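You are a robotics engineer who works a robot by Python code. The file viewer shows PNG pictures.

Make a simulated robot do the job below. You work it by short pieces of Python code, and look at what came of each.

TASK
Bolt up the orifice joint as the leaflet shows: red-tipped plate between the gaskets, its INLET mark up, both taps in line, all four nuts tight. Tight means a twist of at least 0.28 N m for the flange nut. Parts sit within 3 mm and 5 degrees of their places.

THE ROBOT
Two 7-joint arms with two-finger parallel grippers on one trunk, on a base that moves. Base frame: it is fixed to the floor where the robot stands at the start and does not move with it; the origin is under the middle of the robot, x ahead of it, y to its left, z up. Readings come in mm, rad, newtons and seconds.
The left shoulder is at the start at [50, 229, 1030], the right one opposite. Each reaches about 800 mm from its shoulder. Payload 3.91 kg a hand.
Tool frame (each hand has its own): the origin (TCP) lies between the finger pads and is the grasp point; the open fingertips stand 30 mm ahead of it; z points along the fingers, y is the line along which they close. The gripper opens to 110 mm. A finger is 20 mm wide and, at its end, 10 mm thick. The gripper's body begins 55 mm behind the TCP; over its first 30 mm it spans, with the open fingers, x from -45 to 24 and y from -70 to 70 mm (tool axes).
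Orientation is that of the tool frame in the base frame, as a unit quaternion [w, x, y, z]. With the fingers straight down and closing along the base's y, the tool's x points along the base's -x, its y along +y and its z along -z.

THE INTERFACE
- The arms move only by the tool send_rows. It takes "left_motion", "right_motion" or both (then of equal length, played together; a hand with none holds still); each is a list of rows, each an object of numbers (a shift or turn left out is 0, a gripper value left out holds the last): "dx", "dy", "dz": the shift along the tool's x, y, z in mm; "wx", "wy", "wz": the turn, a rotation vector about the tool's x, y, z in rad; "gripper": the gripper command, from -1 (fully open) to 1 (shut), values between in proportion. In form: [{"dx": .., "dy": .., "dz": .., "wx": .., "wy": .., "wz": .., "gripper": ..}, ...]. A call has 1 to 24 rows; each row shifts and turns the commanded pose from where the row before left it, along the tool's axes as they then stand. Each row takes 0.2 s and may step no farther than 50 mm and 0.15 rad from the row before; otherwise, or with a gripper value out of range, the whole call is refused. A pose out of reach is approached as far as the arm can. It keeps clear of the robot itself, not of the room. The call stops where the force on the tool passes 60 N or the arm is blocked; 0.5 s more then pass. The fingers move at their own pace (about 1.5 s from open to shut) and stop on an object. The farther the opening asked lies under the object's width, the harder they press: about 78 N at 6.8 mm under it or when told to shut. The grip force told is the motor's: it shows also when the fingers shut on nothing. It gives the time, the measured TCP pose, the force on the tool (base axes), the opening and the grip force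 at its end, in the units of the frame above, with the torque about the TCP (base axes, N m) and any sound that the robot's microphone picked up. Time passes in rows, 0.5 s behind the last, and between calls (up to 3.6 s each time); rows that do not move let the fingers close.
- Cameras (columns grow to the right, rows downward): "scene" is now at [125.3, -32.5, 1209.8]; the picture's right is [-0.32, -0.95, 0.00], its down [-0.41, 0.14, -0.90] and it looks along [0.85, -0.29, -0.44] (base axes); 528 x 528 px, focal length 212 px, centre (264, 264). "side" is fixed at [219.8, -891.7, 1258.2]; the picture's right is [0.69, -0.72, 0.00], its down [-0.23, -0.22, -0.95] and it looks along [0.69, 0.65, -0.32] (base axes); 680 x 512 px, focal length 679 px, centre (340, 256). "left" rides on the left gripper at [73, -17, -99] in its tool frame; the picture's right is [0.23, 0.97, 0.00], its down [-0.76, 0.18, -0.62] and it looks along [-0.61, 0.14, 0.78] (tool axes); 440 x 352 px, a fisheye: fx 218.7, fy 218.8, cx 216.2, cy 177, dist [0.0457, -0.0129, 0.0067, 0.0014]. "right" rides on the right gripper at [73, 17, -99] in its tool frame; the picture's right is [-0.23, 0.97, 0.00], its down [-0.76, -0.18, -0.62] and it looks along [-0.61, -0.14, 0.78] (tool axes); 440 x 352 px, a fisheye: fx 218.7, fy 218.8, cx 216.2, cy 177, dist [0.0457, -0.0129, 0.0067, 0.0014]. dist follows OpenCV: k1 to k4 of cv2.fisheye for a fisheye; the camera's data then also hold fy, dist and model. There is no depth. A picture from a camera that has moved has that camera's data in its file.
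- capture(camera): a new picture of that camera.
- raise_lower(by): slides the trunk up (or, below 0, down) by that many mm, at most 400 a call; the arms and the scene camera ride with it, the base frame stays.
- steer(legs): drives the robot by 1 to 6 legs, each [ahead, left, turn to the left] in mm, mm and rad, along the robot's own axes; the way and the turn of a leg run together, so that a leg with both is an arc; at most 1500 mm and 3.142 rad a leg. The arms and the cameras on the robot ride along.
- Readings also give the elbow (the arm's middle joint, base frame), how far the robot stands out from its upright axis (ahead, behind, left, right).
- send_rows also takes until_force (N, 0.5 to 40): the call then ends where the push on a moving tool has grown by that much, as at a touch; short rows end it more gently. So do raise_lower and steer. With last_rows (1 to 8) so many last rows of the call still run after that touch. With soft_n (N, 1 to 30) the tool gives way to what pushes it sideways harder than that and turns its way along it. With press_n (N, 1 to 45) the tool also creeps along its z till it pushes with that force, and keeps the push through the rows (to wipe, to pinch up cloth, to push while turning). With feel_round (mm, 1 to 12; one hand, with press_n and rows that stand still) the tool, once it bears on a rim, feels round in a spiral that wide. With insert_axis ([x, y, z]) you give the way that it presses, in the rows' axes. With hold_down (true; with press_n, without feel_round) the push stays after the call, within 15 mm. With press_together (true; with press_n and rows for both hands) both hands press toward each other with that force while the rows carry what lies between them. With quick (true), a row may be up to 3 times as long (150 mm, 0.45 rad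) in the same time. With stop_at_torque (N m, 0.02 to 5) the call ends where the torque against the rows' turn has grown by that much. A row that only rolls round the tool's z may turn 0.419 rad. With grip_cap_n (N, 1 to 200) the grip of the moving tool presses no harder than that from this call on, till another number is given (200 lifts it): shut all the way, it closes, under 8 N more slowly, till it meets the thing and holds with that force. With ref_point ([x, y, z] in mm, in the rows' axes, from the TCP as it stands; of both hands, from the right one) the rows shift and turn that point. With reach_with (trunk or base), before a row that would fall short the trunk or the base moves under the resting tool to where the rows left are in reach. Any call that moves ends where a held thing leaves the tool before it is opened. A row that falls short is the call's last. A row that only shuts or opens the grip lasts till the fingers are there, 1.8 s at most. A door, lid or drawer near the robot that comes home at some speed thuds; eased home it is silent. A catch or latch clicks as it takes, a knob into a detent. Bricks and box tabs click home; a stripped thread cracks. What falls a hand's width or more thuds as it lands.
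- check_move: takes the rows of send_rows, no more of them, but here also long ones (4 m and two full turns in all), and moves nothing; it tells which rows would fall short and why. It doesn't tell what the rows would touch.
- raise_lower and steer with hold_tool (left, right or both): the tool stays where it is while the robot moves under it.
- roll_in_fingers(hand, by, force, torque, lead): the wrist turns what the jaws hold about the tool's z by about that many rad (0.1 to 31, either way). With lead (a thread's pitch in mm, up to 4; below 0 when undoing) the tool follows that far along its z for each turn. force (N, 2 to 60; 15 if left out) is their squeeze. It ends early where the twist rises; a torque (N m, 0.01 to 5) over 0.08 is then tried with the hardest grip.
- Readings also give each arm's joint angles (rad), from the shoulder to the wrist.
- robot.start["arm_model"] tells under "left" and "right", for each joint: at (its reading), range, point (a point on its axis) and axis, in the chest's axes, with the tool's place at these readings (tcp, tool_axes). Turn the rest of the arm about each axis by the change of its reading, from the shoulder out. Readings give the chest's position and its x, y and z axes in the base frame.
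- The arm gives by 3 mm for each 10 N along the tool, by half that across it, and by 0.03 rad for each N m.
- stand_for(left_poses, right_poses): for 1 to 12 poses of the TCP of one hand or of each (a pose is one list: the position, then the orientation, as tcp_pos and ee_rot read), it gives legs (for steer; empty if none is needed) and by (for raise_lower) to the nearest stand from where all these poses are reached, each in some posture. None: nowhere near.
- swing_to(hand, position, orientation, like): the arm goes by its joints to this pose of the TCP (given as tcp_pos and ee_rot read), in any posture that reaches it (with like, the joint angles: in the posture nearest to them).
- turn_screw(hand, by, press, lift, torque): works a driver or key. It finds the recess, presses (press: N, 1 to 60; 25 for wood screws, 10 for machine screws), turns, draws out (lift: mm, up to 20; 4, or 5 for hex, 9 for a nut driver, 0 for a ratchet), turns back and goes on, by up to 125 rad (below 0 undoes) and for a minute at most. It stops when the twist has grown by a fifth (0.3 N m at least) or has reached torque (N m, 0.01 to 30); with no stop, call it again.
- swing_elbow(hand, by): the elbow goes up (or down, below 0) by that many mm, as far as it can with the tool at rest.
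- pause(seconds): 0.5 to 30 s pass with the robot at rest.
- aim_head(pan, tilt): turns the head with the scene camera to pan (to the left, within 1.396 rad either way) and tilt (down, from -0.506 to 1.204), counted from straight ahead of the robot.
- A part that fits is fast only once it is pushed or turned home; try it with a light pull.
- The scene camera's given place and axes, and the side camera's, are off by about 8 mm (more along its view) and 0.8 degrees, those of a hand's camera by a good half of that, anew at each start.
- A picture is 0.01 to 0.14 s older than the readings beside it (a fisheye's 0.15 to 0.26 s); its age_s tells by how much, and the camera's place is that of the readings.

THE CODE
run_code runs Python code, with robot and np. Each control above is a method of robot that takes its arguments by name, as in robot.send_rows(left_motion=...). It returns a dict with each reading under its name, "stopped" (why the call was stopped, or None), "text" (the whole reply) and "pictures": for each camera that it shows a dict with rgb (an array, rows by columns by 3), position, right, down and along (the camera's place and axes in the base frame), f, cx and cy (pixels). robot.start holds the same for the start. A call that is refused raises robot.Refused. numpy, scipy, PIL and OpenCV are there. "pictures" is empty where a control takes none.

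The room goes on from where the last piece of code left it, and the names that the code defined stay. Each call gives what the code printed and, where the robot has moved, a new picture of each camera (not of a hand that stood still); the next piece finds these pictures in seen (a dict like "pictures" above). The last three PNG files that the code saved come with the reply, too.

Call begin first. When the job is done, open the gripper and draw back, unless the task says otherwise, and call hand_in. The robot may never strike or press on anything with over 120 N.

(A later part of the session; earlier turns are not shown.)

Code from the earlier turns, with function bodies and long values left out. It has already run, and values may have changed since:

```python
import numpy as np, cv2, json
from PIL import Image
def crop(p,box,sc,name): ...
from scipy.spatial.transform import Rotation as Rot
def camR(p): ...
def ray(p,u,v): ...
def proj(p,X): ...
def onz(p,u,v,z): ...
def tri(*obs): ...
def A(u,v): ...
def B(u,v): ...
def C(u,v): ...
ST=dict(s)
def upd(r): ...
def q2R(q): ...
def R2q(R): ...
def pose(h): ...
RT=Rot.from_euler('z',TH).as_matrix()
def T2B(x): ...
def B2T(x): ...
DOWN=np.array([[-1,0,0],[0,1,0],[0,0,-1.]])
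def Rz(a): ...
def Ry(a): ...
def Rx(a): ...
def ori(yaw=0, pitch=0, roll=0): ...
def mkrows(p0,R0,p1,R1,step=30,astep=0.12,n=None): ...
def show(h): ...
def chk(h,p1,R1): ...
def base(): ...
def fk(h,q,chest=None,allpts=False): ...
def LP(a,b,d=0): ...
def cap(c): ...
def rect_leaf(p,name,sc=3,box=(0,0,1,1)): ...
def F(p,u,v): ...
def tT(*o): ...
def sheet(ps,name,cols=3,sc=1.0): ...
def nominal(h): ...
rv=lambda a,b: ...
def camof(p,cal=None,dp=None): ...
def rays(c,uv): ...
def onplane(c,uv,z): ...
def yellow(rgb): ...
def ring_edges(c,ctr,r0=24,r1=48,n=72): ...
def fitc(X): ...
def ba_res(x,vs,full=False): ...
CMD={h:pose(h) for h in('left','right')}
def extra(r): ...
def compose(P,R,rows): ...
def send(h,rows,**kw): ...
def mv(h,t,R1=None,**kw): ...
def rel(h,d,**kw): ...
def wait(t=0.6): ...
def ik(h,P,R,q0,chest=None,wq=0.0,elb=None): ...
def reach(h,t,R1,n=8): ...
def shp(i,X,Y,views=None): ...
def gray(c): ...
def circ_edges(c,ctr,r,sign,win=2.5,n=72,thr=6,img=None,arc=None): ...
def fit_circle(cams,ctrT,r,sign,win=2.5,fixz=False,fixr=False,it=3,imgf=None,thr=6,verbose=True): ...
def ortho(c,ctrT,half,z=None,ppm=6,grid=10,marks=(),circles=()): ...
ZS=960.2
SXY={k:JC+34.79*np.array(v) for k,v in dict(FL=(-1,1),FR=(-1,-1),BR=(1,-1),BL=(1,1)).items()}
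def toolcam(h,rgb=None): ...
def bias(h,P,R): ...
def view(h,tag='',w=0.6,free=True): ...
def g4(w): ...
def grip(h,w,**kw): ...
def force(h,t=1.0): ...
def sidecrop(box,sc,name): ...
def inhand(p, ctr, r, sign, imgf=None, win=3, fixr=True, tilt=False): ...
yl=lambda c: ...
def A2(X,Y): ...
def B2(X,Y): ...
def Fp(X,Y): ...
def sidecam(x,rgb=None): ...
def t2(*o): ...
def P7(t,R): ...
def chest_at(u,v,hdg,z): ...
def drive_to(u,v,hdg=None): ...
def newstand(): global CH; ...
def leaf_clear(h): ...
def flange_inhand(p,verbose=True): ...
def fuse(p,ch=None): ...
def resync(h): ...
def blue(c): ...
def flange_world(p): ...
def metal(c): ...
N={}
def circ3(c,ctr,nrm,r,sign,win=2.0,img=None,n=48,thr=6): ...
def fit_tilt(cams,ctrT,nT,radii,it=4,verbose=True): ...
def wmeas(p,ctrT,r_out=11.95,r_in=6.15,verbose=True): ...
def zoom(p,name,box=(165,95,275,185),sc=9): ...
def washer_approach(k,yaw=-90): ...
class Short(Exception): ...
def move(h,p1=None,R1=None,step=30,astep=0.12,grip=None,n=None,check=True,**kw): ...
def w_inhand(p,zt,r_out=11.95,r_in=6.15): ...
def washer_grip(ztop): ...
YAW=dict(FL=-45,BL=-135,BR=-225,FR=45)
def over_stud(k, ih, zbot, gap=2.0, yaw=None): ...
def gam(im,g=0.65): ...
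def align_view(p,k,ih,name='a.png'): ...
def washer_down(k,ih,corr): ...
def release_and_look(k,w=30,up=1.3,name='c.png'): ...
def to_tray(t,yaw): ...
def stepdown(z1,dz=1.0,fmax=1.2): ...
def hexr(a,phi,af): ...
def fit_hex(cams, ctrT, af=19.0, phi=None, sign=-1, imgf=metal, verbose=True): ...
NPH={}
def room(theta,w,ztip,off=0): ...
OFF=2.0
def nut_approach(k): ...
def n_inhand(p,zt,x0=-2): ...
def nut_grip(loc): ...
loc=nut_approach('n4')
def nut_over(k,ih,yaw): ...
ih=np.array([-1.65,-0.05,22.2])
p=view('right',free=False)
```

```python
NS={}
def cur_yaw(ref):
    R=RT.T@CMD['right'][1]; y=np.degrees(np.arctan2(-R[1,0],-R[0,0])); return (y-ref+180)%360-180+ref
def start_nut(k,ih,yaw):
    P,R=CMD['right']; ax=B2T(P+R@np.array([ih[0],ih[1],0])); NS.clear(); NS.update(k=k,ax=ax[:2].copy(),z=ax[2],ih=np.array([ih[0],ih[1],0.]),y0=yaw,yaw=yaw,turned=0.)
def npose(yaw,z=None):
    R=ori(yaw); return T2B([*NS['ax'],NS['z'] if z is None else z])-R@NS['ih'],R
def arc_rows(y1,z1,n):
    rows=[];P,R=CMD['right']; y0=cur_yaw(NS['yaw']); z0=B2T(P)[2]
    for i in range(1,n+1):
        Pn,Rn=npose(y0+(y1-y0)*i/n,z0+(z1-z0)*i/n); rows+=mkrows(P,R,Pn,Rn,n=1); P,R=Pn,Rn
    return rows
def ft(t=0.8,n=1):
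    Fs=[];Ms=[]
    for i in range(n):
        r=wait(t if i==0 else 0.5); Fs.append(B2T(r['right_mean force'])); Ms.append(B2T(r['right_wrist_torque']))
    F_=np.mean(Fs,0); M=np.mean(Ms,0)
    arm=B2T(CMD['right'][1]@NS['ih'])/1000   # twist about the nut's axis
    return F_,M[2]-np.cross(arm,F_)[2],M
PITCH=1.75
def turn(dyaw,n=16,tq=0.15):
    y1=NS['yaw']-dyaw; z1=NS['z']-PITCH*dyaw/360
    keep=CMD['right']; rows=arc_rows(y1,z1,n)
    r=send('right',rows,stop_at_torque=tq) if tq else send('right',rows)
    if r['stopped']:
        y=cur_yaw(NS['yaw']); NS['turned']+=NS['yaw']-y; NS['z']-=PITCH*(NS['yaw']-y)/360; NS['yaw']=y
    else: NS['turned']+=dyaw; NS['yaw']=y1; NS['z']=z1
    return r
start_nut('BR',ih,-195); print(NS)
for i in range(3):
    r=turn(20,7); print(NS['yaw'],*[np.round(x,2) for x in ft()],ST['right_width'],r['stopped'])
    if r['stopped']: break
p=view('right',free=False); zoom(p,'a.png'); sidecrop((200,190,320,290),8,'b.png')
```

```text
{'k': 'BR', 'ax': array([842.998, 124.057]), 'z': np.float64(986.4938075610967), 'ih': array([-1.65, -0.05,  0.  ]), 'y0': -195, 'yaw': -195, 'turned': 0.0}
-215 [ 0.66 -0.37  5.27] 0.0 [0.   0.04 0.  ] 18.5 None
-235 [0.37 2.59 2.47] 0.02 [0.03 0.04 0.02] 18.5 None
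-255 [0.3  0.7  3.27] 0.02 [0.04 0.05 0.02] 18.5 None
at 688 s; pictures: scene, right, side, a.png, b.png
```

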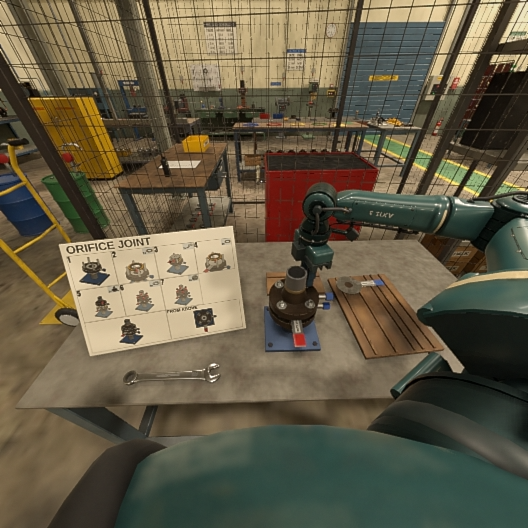

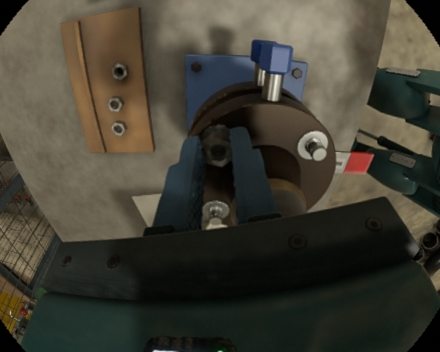

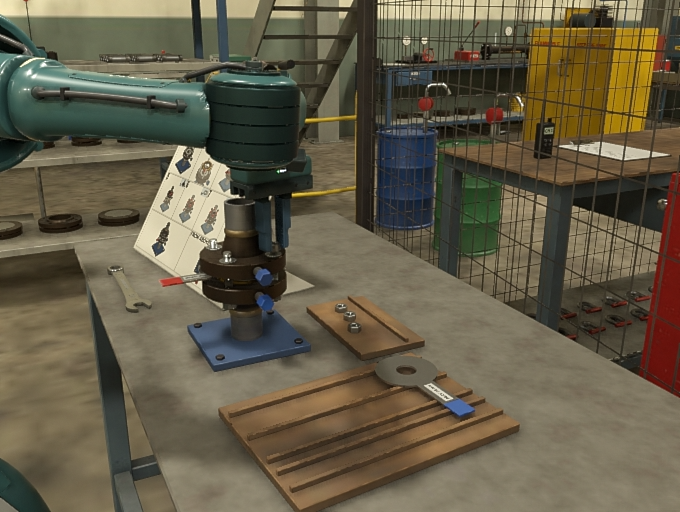

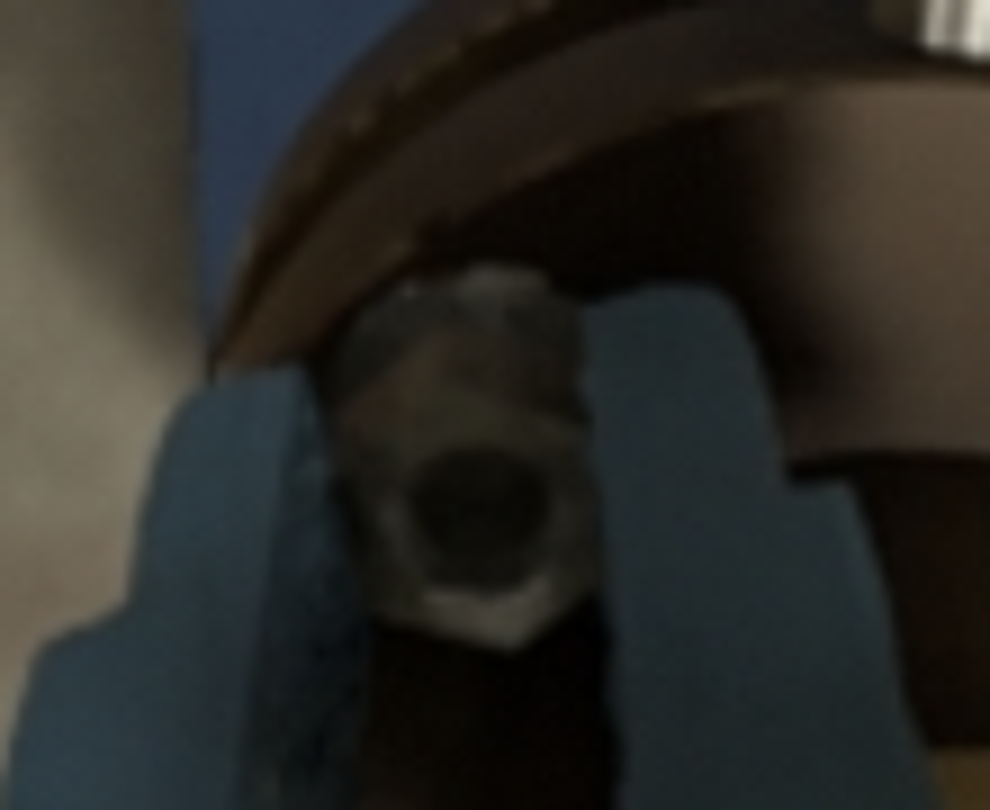

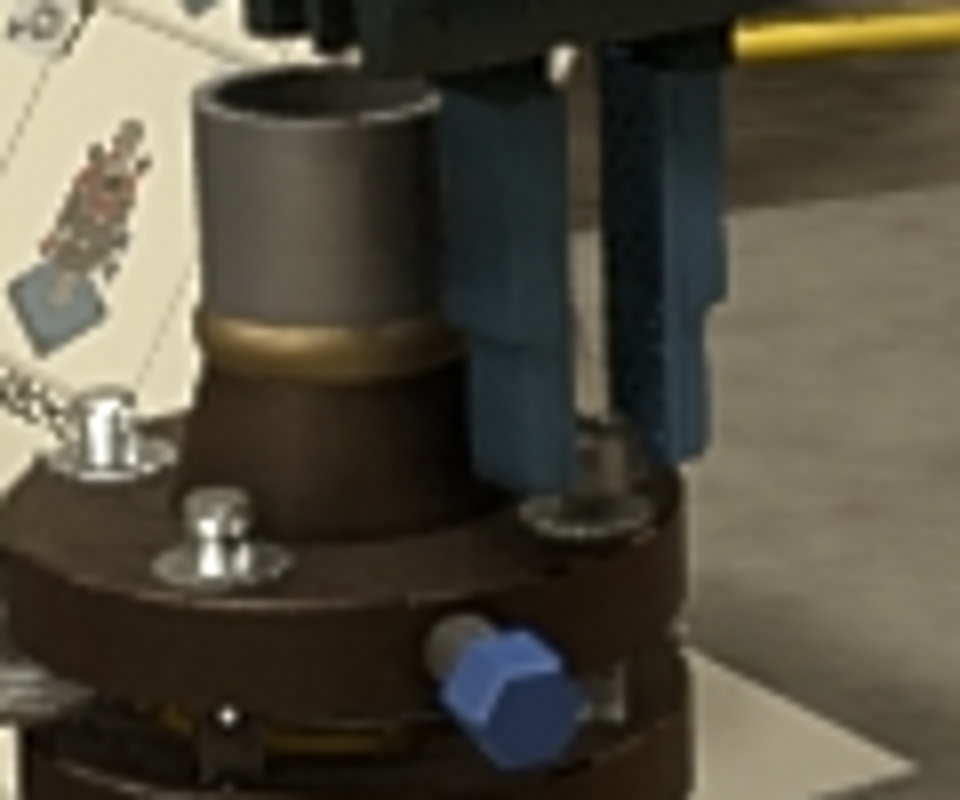

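```python
def nz(z): 
    P,R=npose(NS['yaw'],z); return move('right',P,R,check=False)
def pull(d=2.5):
    nz(NS['z']+d); F_,m,_=ft(); nz(NS['z']); return F_[2]
print('pull',pull(2.5))
NS['z']+=1.0; nz(NS['z']); print(*[np.round(x,2) for x in ft()])
def regrip(yaw,cap=20,w=26.5):
    grip('right',w)
    if ST['right_width']<w-1.5: wait(0.5)
    assert ST['right_width']>w-1.5, ST['right_width']
    r=send('right',arc_rows(yaw,NS['z'],8)); NS['yaw']=yaw
    grip('right',0,grip_cap_n=cap); wait(0.5)
def stroke(push=0.0,n=14,tq=0.15,verbose=True):
    regrip(NS['y0']); w0=ST['right_width']; F0,m0,_=ft(0.5)
    if push: NS['z']-=push; nz(NS['z'])
    r=turn(60,n,tq); F_,m,_=ft(0.6)
    if verbose: print('turned %4.0f z %.2f | grip w %.1f F'%(NS['turned'],NS['z'],w0),F0.round(1),'| end w %.1f F'%ST['right_width'],F_.round(1),'twist %.2f'%m, 'STOP' if r['stopped'] else '')
    if push and not r['stopped']: NS['z']+=push; nz(NS['z'])
    return r,F_,m
for i in range(3):
    r,F_,m=stroke(push=0.8)
    if r['stopped']: break
print('pull',pull(1.5))
p=view('right',free=False); zoom(p,'a.png'); sidecrop((200,190,320,290),8,'b.png')
```

```text
pull -1.2199999999999998
[0.83 2.63 2.76] -0.04 [ 0.02 -0.03 -0.04]
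turned  120 z 986.11 | grip w 18.6 F [ 0.4  2.7 -0.1] | end w 18.6 F [-0.3  2.8  2.3] twist 0.02 
turned  180 z 985.82 | grip w 18.4 F [-0.1  3.   0.3] | end w 18.4 F [-0.3  0.2  0.4] twist -0.02 
turned  240 z 985.53 | grip w 18.3 F [ 0.6  3.  -0.2] | end w 18.3 F [-0.   3.   2.9] twist -0.04 
pull -1.6499999999999997
at 720 s; pictures: scene, side, a.png, b.png
```

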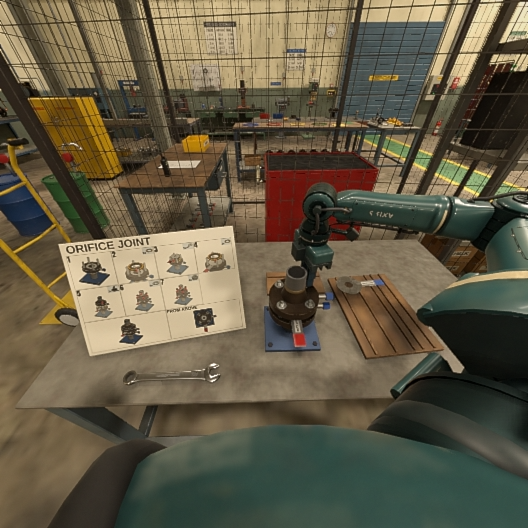

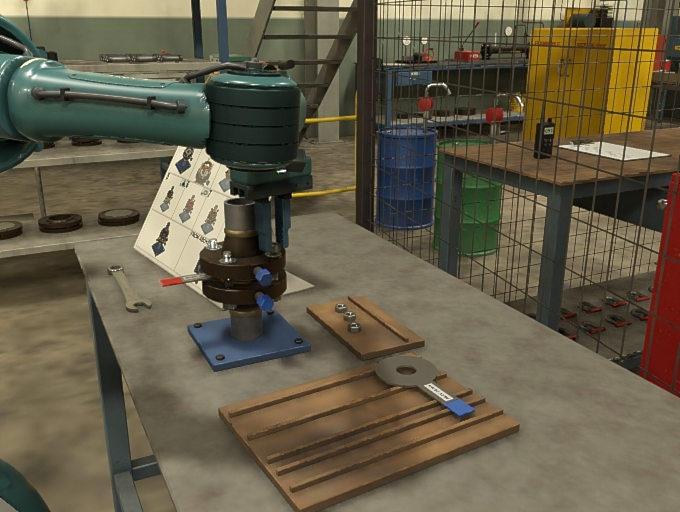

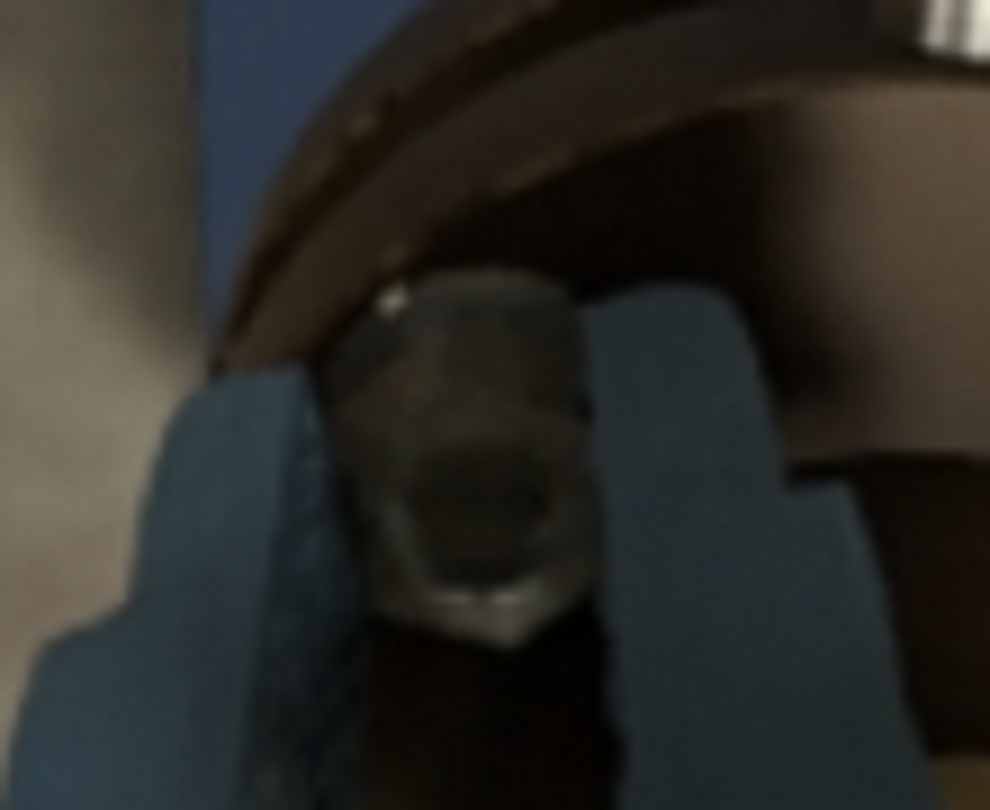

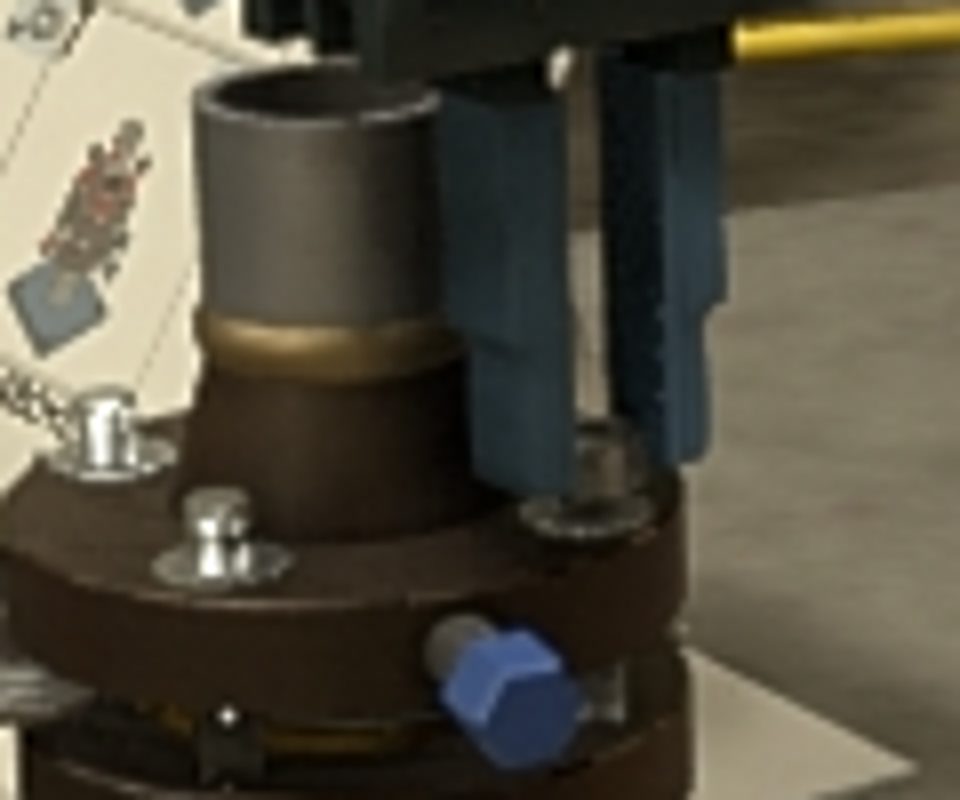

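```python
def stroke(push=0.0,n=14,tq=0.15,verbose=True):
    regrip(NS['y0']); w0=ST['right_width']; F0,m0,_=ft(0.5)
    if push: NS['z']-=push; nz(NS['z'])
    r=turn(60,n,tq); F_,m,_=ft(0.6)
    if verbose: print('turned %4.0f z %.2f | grip w %.1f F'%(NS['turned'],NS['z'],w0),F0.round(1),'| end w %.1f F'%ST['right_width'],F_.round(1),'twist %.2f'%m, 'STOP' if r['stopped'] else '')
    if not r['stopped']:
        NS['ax']+=np.clip((F0[:2]+F_[:2])/2/6.7*0.6,-0.4,0.4)
        if push: NS['z']+=push; nz(NS['z'])
    return r,F_,m
for i in range(4):
    r,F_,m=stroke(push=0.8)
    if r['stopped']: break
if not r['stopped']:
    for d in(1,2,3): print('pull',d,pull(d))
p=view('right',free=False); Image.fromarray(gam(np.asarray(Image.fromarray(np.asarray(p['rgb']).astype(np.uint8)).crop((165,95,275,185)).resize((990,810),Image.BICUBIC)),0.55)).save('a.png'); sidecrop((200,190,320,290),8,'b.png')
print(NS['ax']-SXY['BR'])
```

```text
turned  300 z 985.24 | grip w 18.1 F [0.1 2.9 0.1] | end w 18.1 F [ 0.5 -0.4  2.9] twist 0.01 
turned  360 z 984.94 | grip w 18.5 F [0.2 2.6 0.2] | end w 18.5 F [-2.2 -0.3  3.2] twist 0.01 
turned  420 z 984.65 | grip w 18.2 F [ 2.7  0.5 -0.2] | end w 18.2 F [-0.3 -2.7  0.5] twist 0.02 
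turned  480 z 984.36 | grip w 18.2 F [-0.   0.4 -0.1] | end w 18.2 F [-2.  -2.   2.9] twist 0.01 
pull 1 0.18999999999999997
pull 2 -3.8699999999999997
pull 3 -4.239999999999999
[0.038 0.154]
at 762 s; pictures: scene, side, a.png, b.png
```

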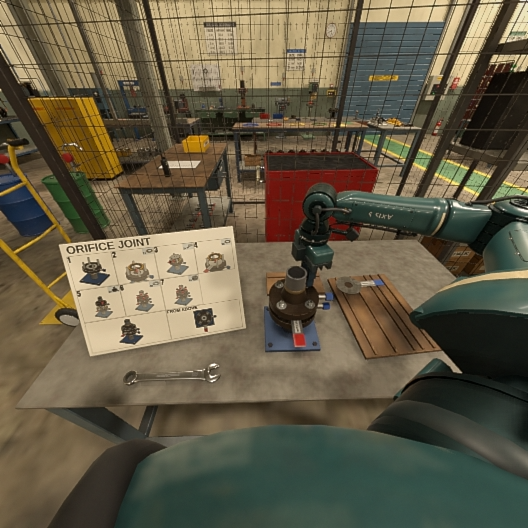

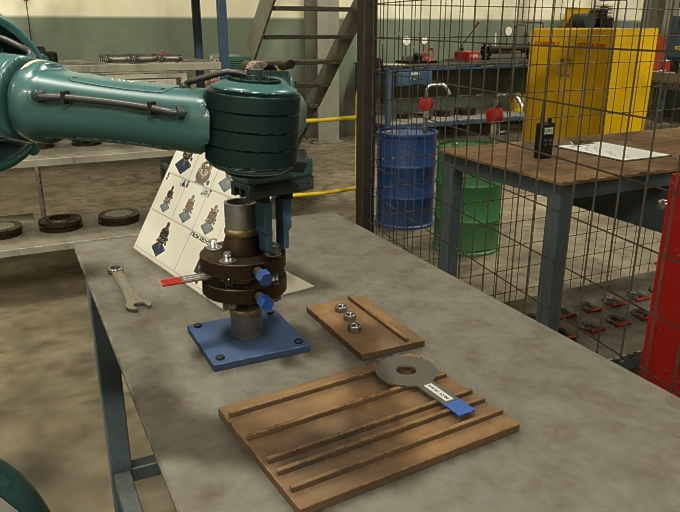

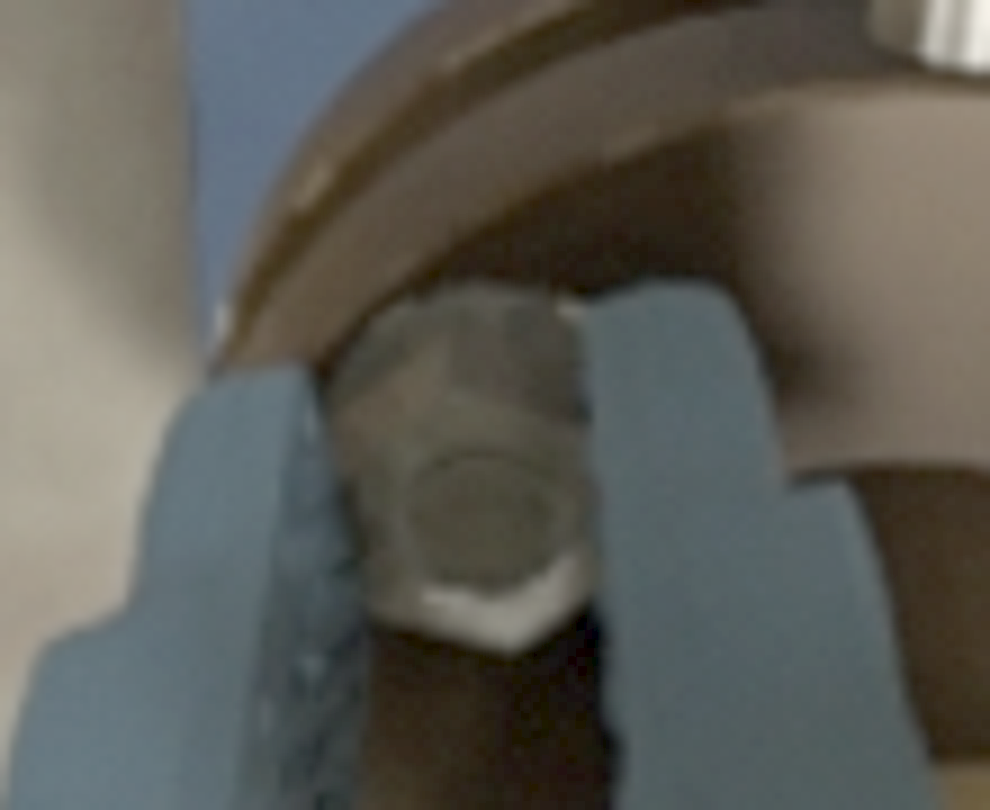

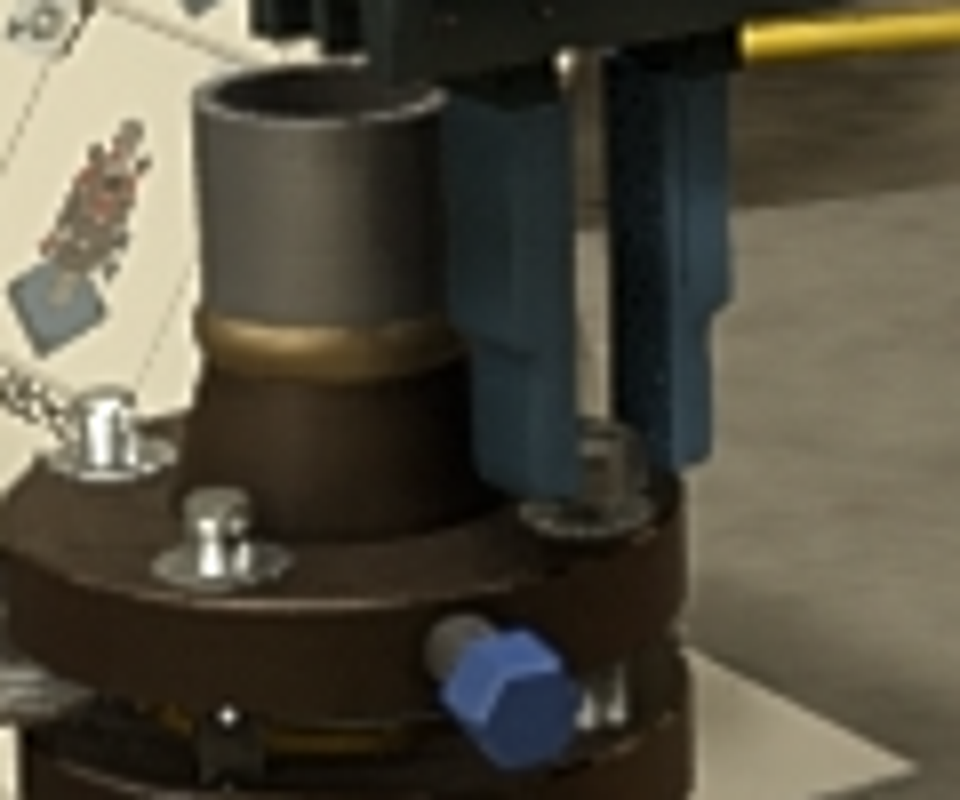

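```python
def gzoom(p,name): Image.fromarray(gam(np.asarray(Image.fromarray(np.asarray(p['rgb']).astype(np.uint8)).crop((165,95,275,185)).resize((880,720),Image.BICUBIC)),0.55)).save(name)
for i in range(9):
    r,F_,m=stroke(push=0.0,n=18)
    if r['stopped'] or m>0.12: break
p=view('right',free=False); gzoom(p,'a.png'); sidecrop((200,190,320,290),8,'b.png'); show('right')
```

```text
turned  540 z 984.87 | grip w 18.1 F [-0.2  0.1  0.4] | end w 18.1 F [-3.2 -1.1 -0.1] twist 0.00 
turned  600 z 984.58 | grip w 18.2 F [0.4 3.  0.1] | end w 18.2 F [-2.8 -0.1  0. ] twist 0.01 
turned  660 z 984.29 | grip w 18.2 F [ 0.4  2.9 -0. ] | end w 18.2 F [-2.4  2.7 -0.2] twist 0.03 
turned  720 z 983.99 | grip w 18.2 F [-0.   0.   0.1] | end w 18.2 F [-2.9 -0.  -0.2] twist 0.04 
turned  780 z 983.70 | grip w 18.3 F [ 0.3  2.9 -0.1] | end w 18.3 F [-0.7 -0.   0.1] twist -0.02 
  !! cmd vs measured [ 0.9 -2.5  4.3] [-2.2  3.9 -4.3]
turned  840 z 983.41 | grip w 18.2 F [0.5 3.1 0.4] | end w 18.2 F [-0.1  3.2  0.2] twist 0.06 
turned  900 z 983.12 | grip w 18.6 F [0.5 3.4 0.1] | end w 18.6 F [-0.3  0.   0.3] twist -0.05 
  !! cmd vs measured [ 1.6 -2.6  4. ] [-2.1  1.9 -1.8]
turned  960 z 982.83 | grip w 18.5 F [2.5 3.1 0. ] | end w 18.5 F [-2.5  0.9 -1.9] twist -0.01 
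  !! cmd vs measured [ 0.5 -1.6  5.6] [ 4.1 -1.8  0.1]
turned 1020 z 982.54 | grip w 18.4 F [0.5 3.3 0.3] | end w 18.4 F [ 0.2  3.6 -0.1] twist 0.02 
right T [844.1 122.1 986.7] z [-0.002  0.005 -1.   ] y [-0.965 -0.263  0.   ] F [ 0.4  3.7 -0.4] M [ 0.09 -0.01  0.02] w 18.4 g 20.1 q [1.241, 1.286, -1.278, 2.0, -1.66, 1.581, 2.527] elb [ 723. -155. 1174.] stop None
at 845 s; pictures: scene, side, a.png, b.png
```

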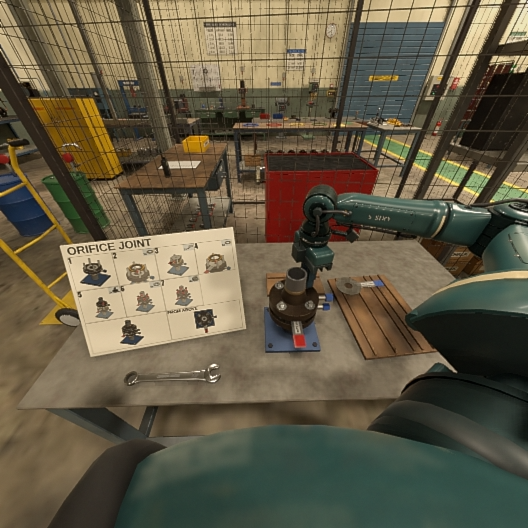

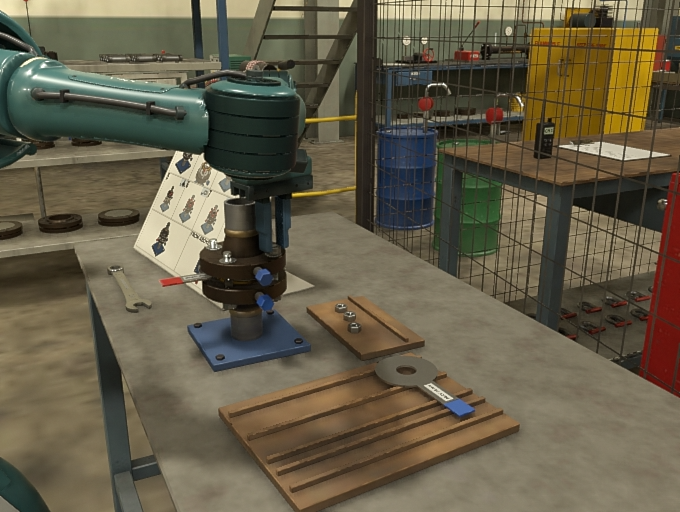

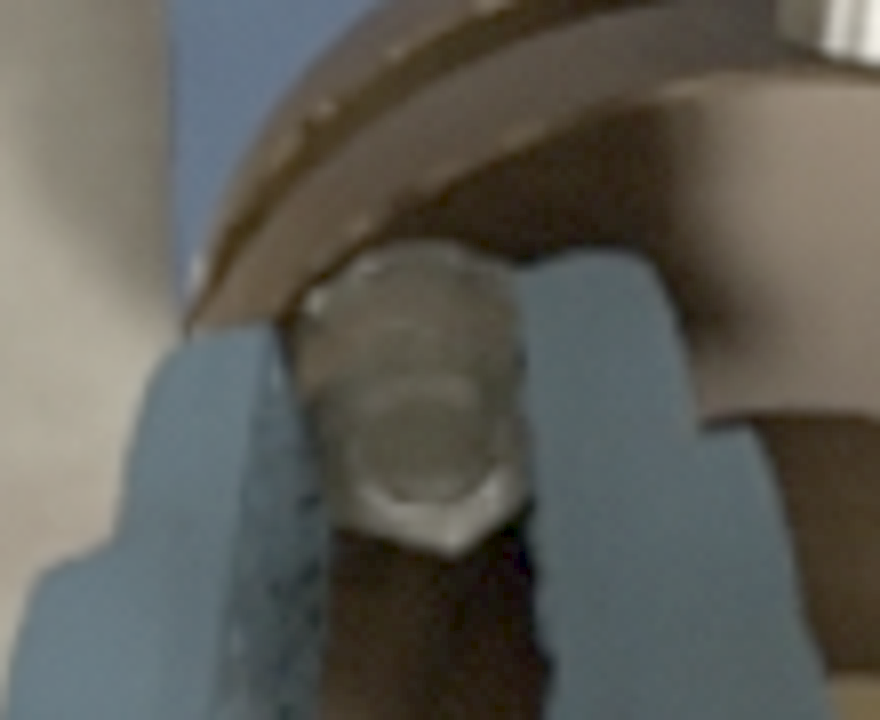

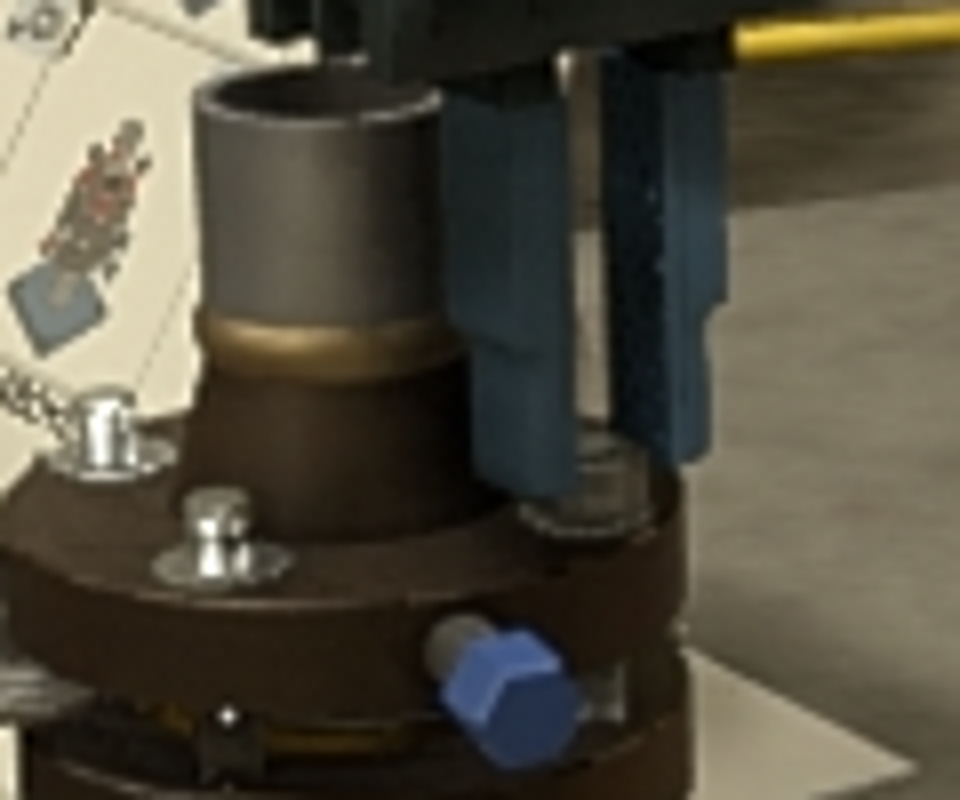

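```python
grip('right',27); wait(); resync('right'); p=view('right'); print(B2T(CMD['right'][0]),cur_yaw(-225))
P,R=CMD['right']; move('right',P+[0,0,25],R,step=8); 
mv('right',[*(SXY['BR']+[10,-10]),1010],ori(-225),grip=g4(50)); p=view('right'); c=camof(p)
for z in(958,960,962): fit_hex([c],[*SXY['BR'],z],18.7,sign=0)
Image.fromarray(gam(ortho(c,[*SXY['BR'],960],22,ppm=14,grid=5,circles=[(*SXY['BR'],6)]))).save('a.png'); sidecrop((200,190,320,290),8,'b.png'); show('right')
```

```text
!! cmd vs measured [-0.1 -2.   6.1] [-1.8  0.9 -4. ]
[843.555 121.068 987.595] -255.2014453343947
hex [842.01 125.29] phi 14.5 af 19.21 score 8.0
hex [842.66 124.3 ] phi 14.6 af 18.94 score 8.0
hex [843.3  123.32] phi 15.2 af 18.68 score 8.1
right T [ 852.2  114.3 1009.7] z [ 0.002 -0.    -1.   ] y [-0.707 -0.708 -0.001] F [0.5 1.  0.3] M [-0.02  0.02  0.03] w 50.2 g 0.0 q [1.271, 1.29, -1.213, 1.972, -1.621, 1.667, 1.97] elb [ 720. -152. 1170.] stop None
at 850 s; pictures: scene, right, side, a.png, b.png
```

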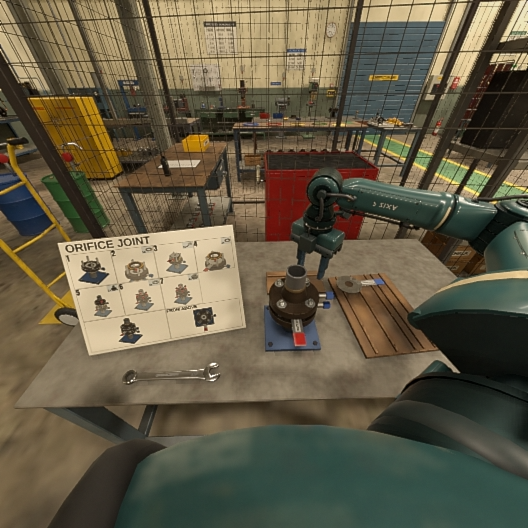

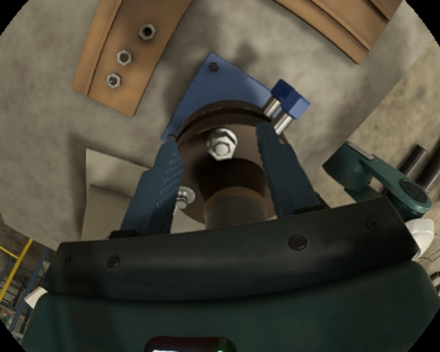

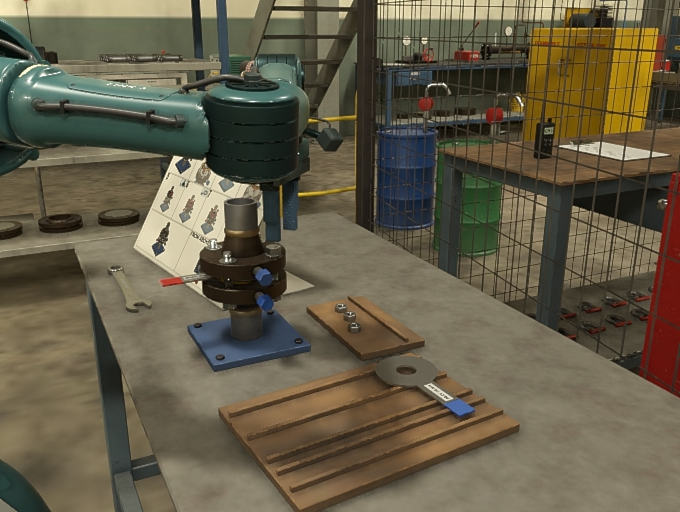

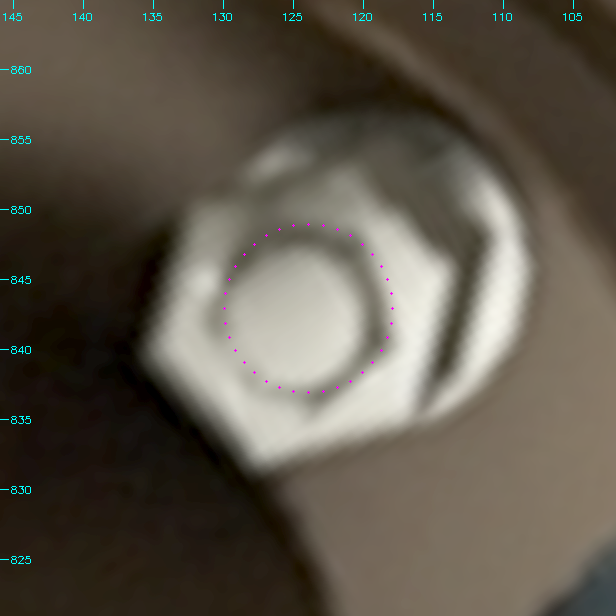

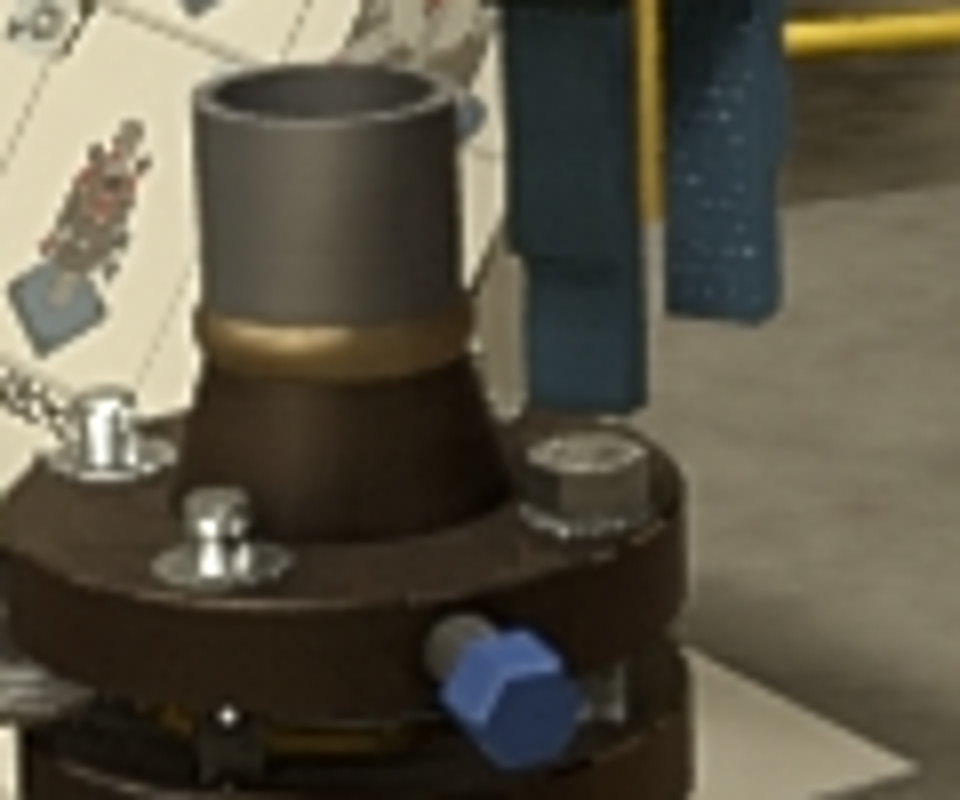

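```python
def filt(g=0.5):
    P1,R1=pose('right'); P3,R3=fk('right',ST['right_joint angles']); P=(P1+P3)/2; R=Rot.from_matrix(np.array([R1,R3])).mean().as_matrix()
    e=P-CMD['right'][0]
    CMD['right']=(CMD['right'][0]+g*e,Rot.from_rotvec(g*rv(R,CMD['right'][1])/1000).as_matrix()@CMD['right'][1]); return B2T(e)
def regrip(yaw,cap=20,w=26.5):
    grip('right',w); wait(0.5)
    assert ST['right_width']>w-1.5, ST['right_width']
    e=filt(0.5)
    r=send('right',arc_rows(yaw,NS['z'],8)); NS['yaw']=yaw
    wait(0.5); e2=filt(0.3)
    grip('right',0,grip_cap_n=cap); wait(0.5); return e2
def onto_nut(k,phi,z=982.3,yawc=None,cap=15):
    # open fingers down over a nut on its stud, square to its flats, as far back in the stroke as the hub allows
    Y=(YAW[k] if yawc is None else yawc); yaw=Y+31-((Y+31-(phi-90))%60)
    NS.clear(); NS.update(k=k,ax=SXY[k].copy(),z=z,ih=np.array([-2.,0,0]),y0=Y+30,yaw=yaw,turned=0.,Y=Y)
    P,R=npose(yaw,1005); move('right',P,R,grip=g4(27),step=15); view('right')
    P,R=npose(yaw,994); move('right',P,R,step=5); p=view('right')
    P,R=npose(yaw,z); r=move('right',P,R,step=2,until_force=4)
    assert not r['stopped']
    p=view('right'); print('yaw',round(yaw,1),'tcp',B2T(p['P']).round(1))
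    grip('right',0,grip_cap_n=cap); F_,m,_=ft(); print('gripped w',ST['right_width'],'g',ST['right_finger_force'],F_.round(1),round(m,2))
onto_nut('BR',14.7)
def slow(dyaw,tq=0.15):
    r=turn(dyaw,24,tq); F_,m,_=ft(0.6,3)
    print('  yaw %.1f (meas %.1f) turned %.0f w %.1f g %.0f F'%(NS['yaw'],meas_yaw(),NS['turned'],ST['right_width'],ST['right_finger_force']),F_.round(1),'twist %.3f'%m,'STOP' if r['stopped'] else ''); return r,m
def meas_yaw():
    R=RT.T@pose('right')[1]; y=np.degrees(np.arctan2(-R[1,0],-R[0,0])); return (y-NS['yaw']+180)%360-180+NS['yaw']
def run_seat(maxs=6,tq=0.15):
    for i in range(maxs):
        if NS['yaw']-(NS['Y']-30)<5: regrip(NS['yaw']+60 if NS['yaw']+60<NS['Y']+33 else NS['Y']+30,cap=15)
        d=min(30,NS['yaw']-(NS['Y']-30))
        r,m=slow(d,tq)
        if r['stopped'] or m>0.12: return True
    return False
print(run_seat(8))
p=view('right',free=False); gzoom(p,'a.png'); sidecrop((200,190,320,290),8,'b.png'); show('right')
```

```text
yaw -195.3 tcp [845.2 123.6 982.4]
gripped w 18.4 g 18.7 [-0.2 -0.1 -0.3] 0.01
  yaw -225.3 (meas -225.0) turned 30 w 18.4 g 19 F [-0.1 -2.9  0.4] twist 0.036 
  yaw -255.0 (meas -254.8) turned 60 w 18.4 g 19 F [-2.3 -4.8  0.6] twist 0.016 
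  yaw -225.0 (meas -225.1) turned 90 w 18.6 g 10 F [-2.9 -5.4  0.4] twist 0.032 
  yaw -255.0 (meas -255.1) turned 120 w 18.6 g 10 F [-4.5 -7.1  0.1] twist 0.018 
  yaw -225.0 (meas -224.8) turned 150 w 18.8 g 12 F [-2.8 -6.7  0.7] twist 0.030 
  yaw -255.0 (meas -255.0) turned 180 w 18.8 g 13 F [-7.4 -8.4  0.2] twist 0.041 
  !! cmd vs measured [3.2 2.7 3. ] [10.3 -5.5 -1.8]
  yaw -225.0 (meas -225.2) turned 210 w 18.7 g 13 F [ -3.2 -11.6   1.9] twist 0.026 
  yaw -255.0 (meas -255.2) turned 240 w 18.7 g 13 F [ -7.4 -13.5   2.8] twist 0.055 
False
right T [844.9 119.8 982.8] z [-0.005 -0.004 -1.   ] y [-0.967 -0.255  0.006] F [ -7.6 -12.9   3.2] M [-0.32  0.21  0.06] w 18.6 g 13.4 q [1.279, 1.278, -1.276, 1.991, -1.637, 1.627, 2.534] elb [ 726. -152. 1160.] stop None
at 930 s; pictures: scene, right, side, a.png, b.png
```

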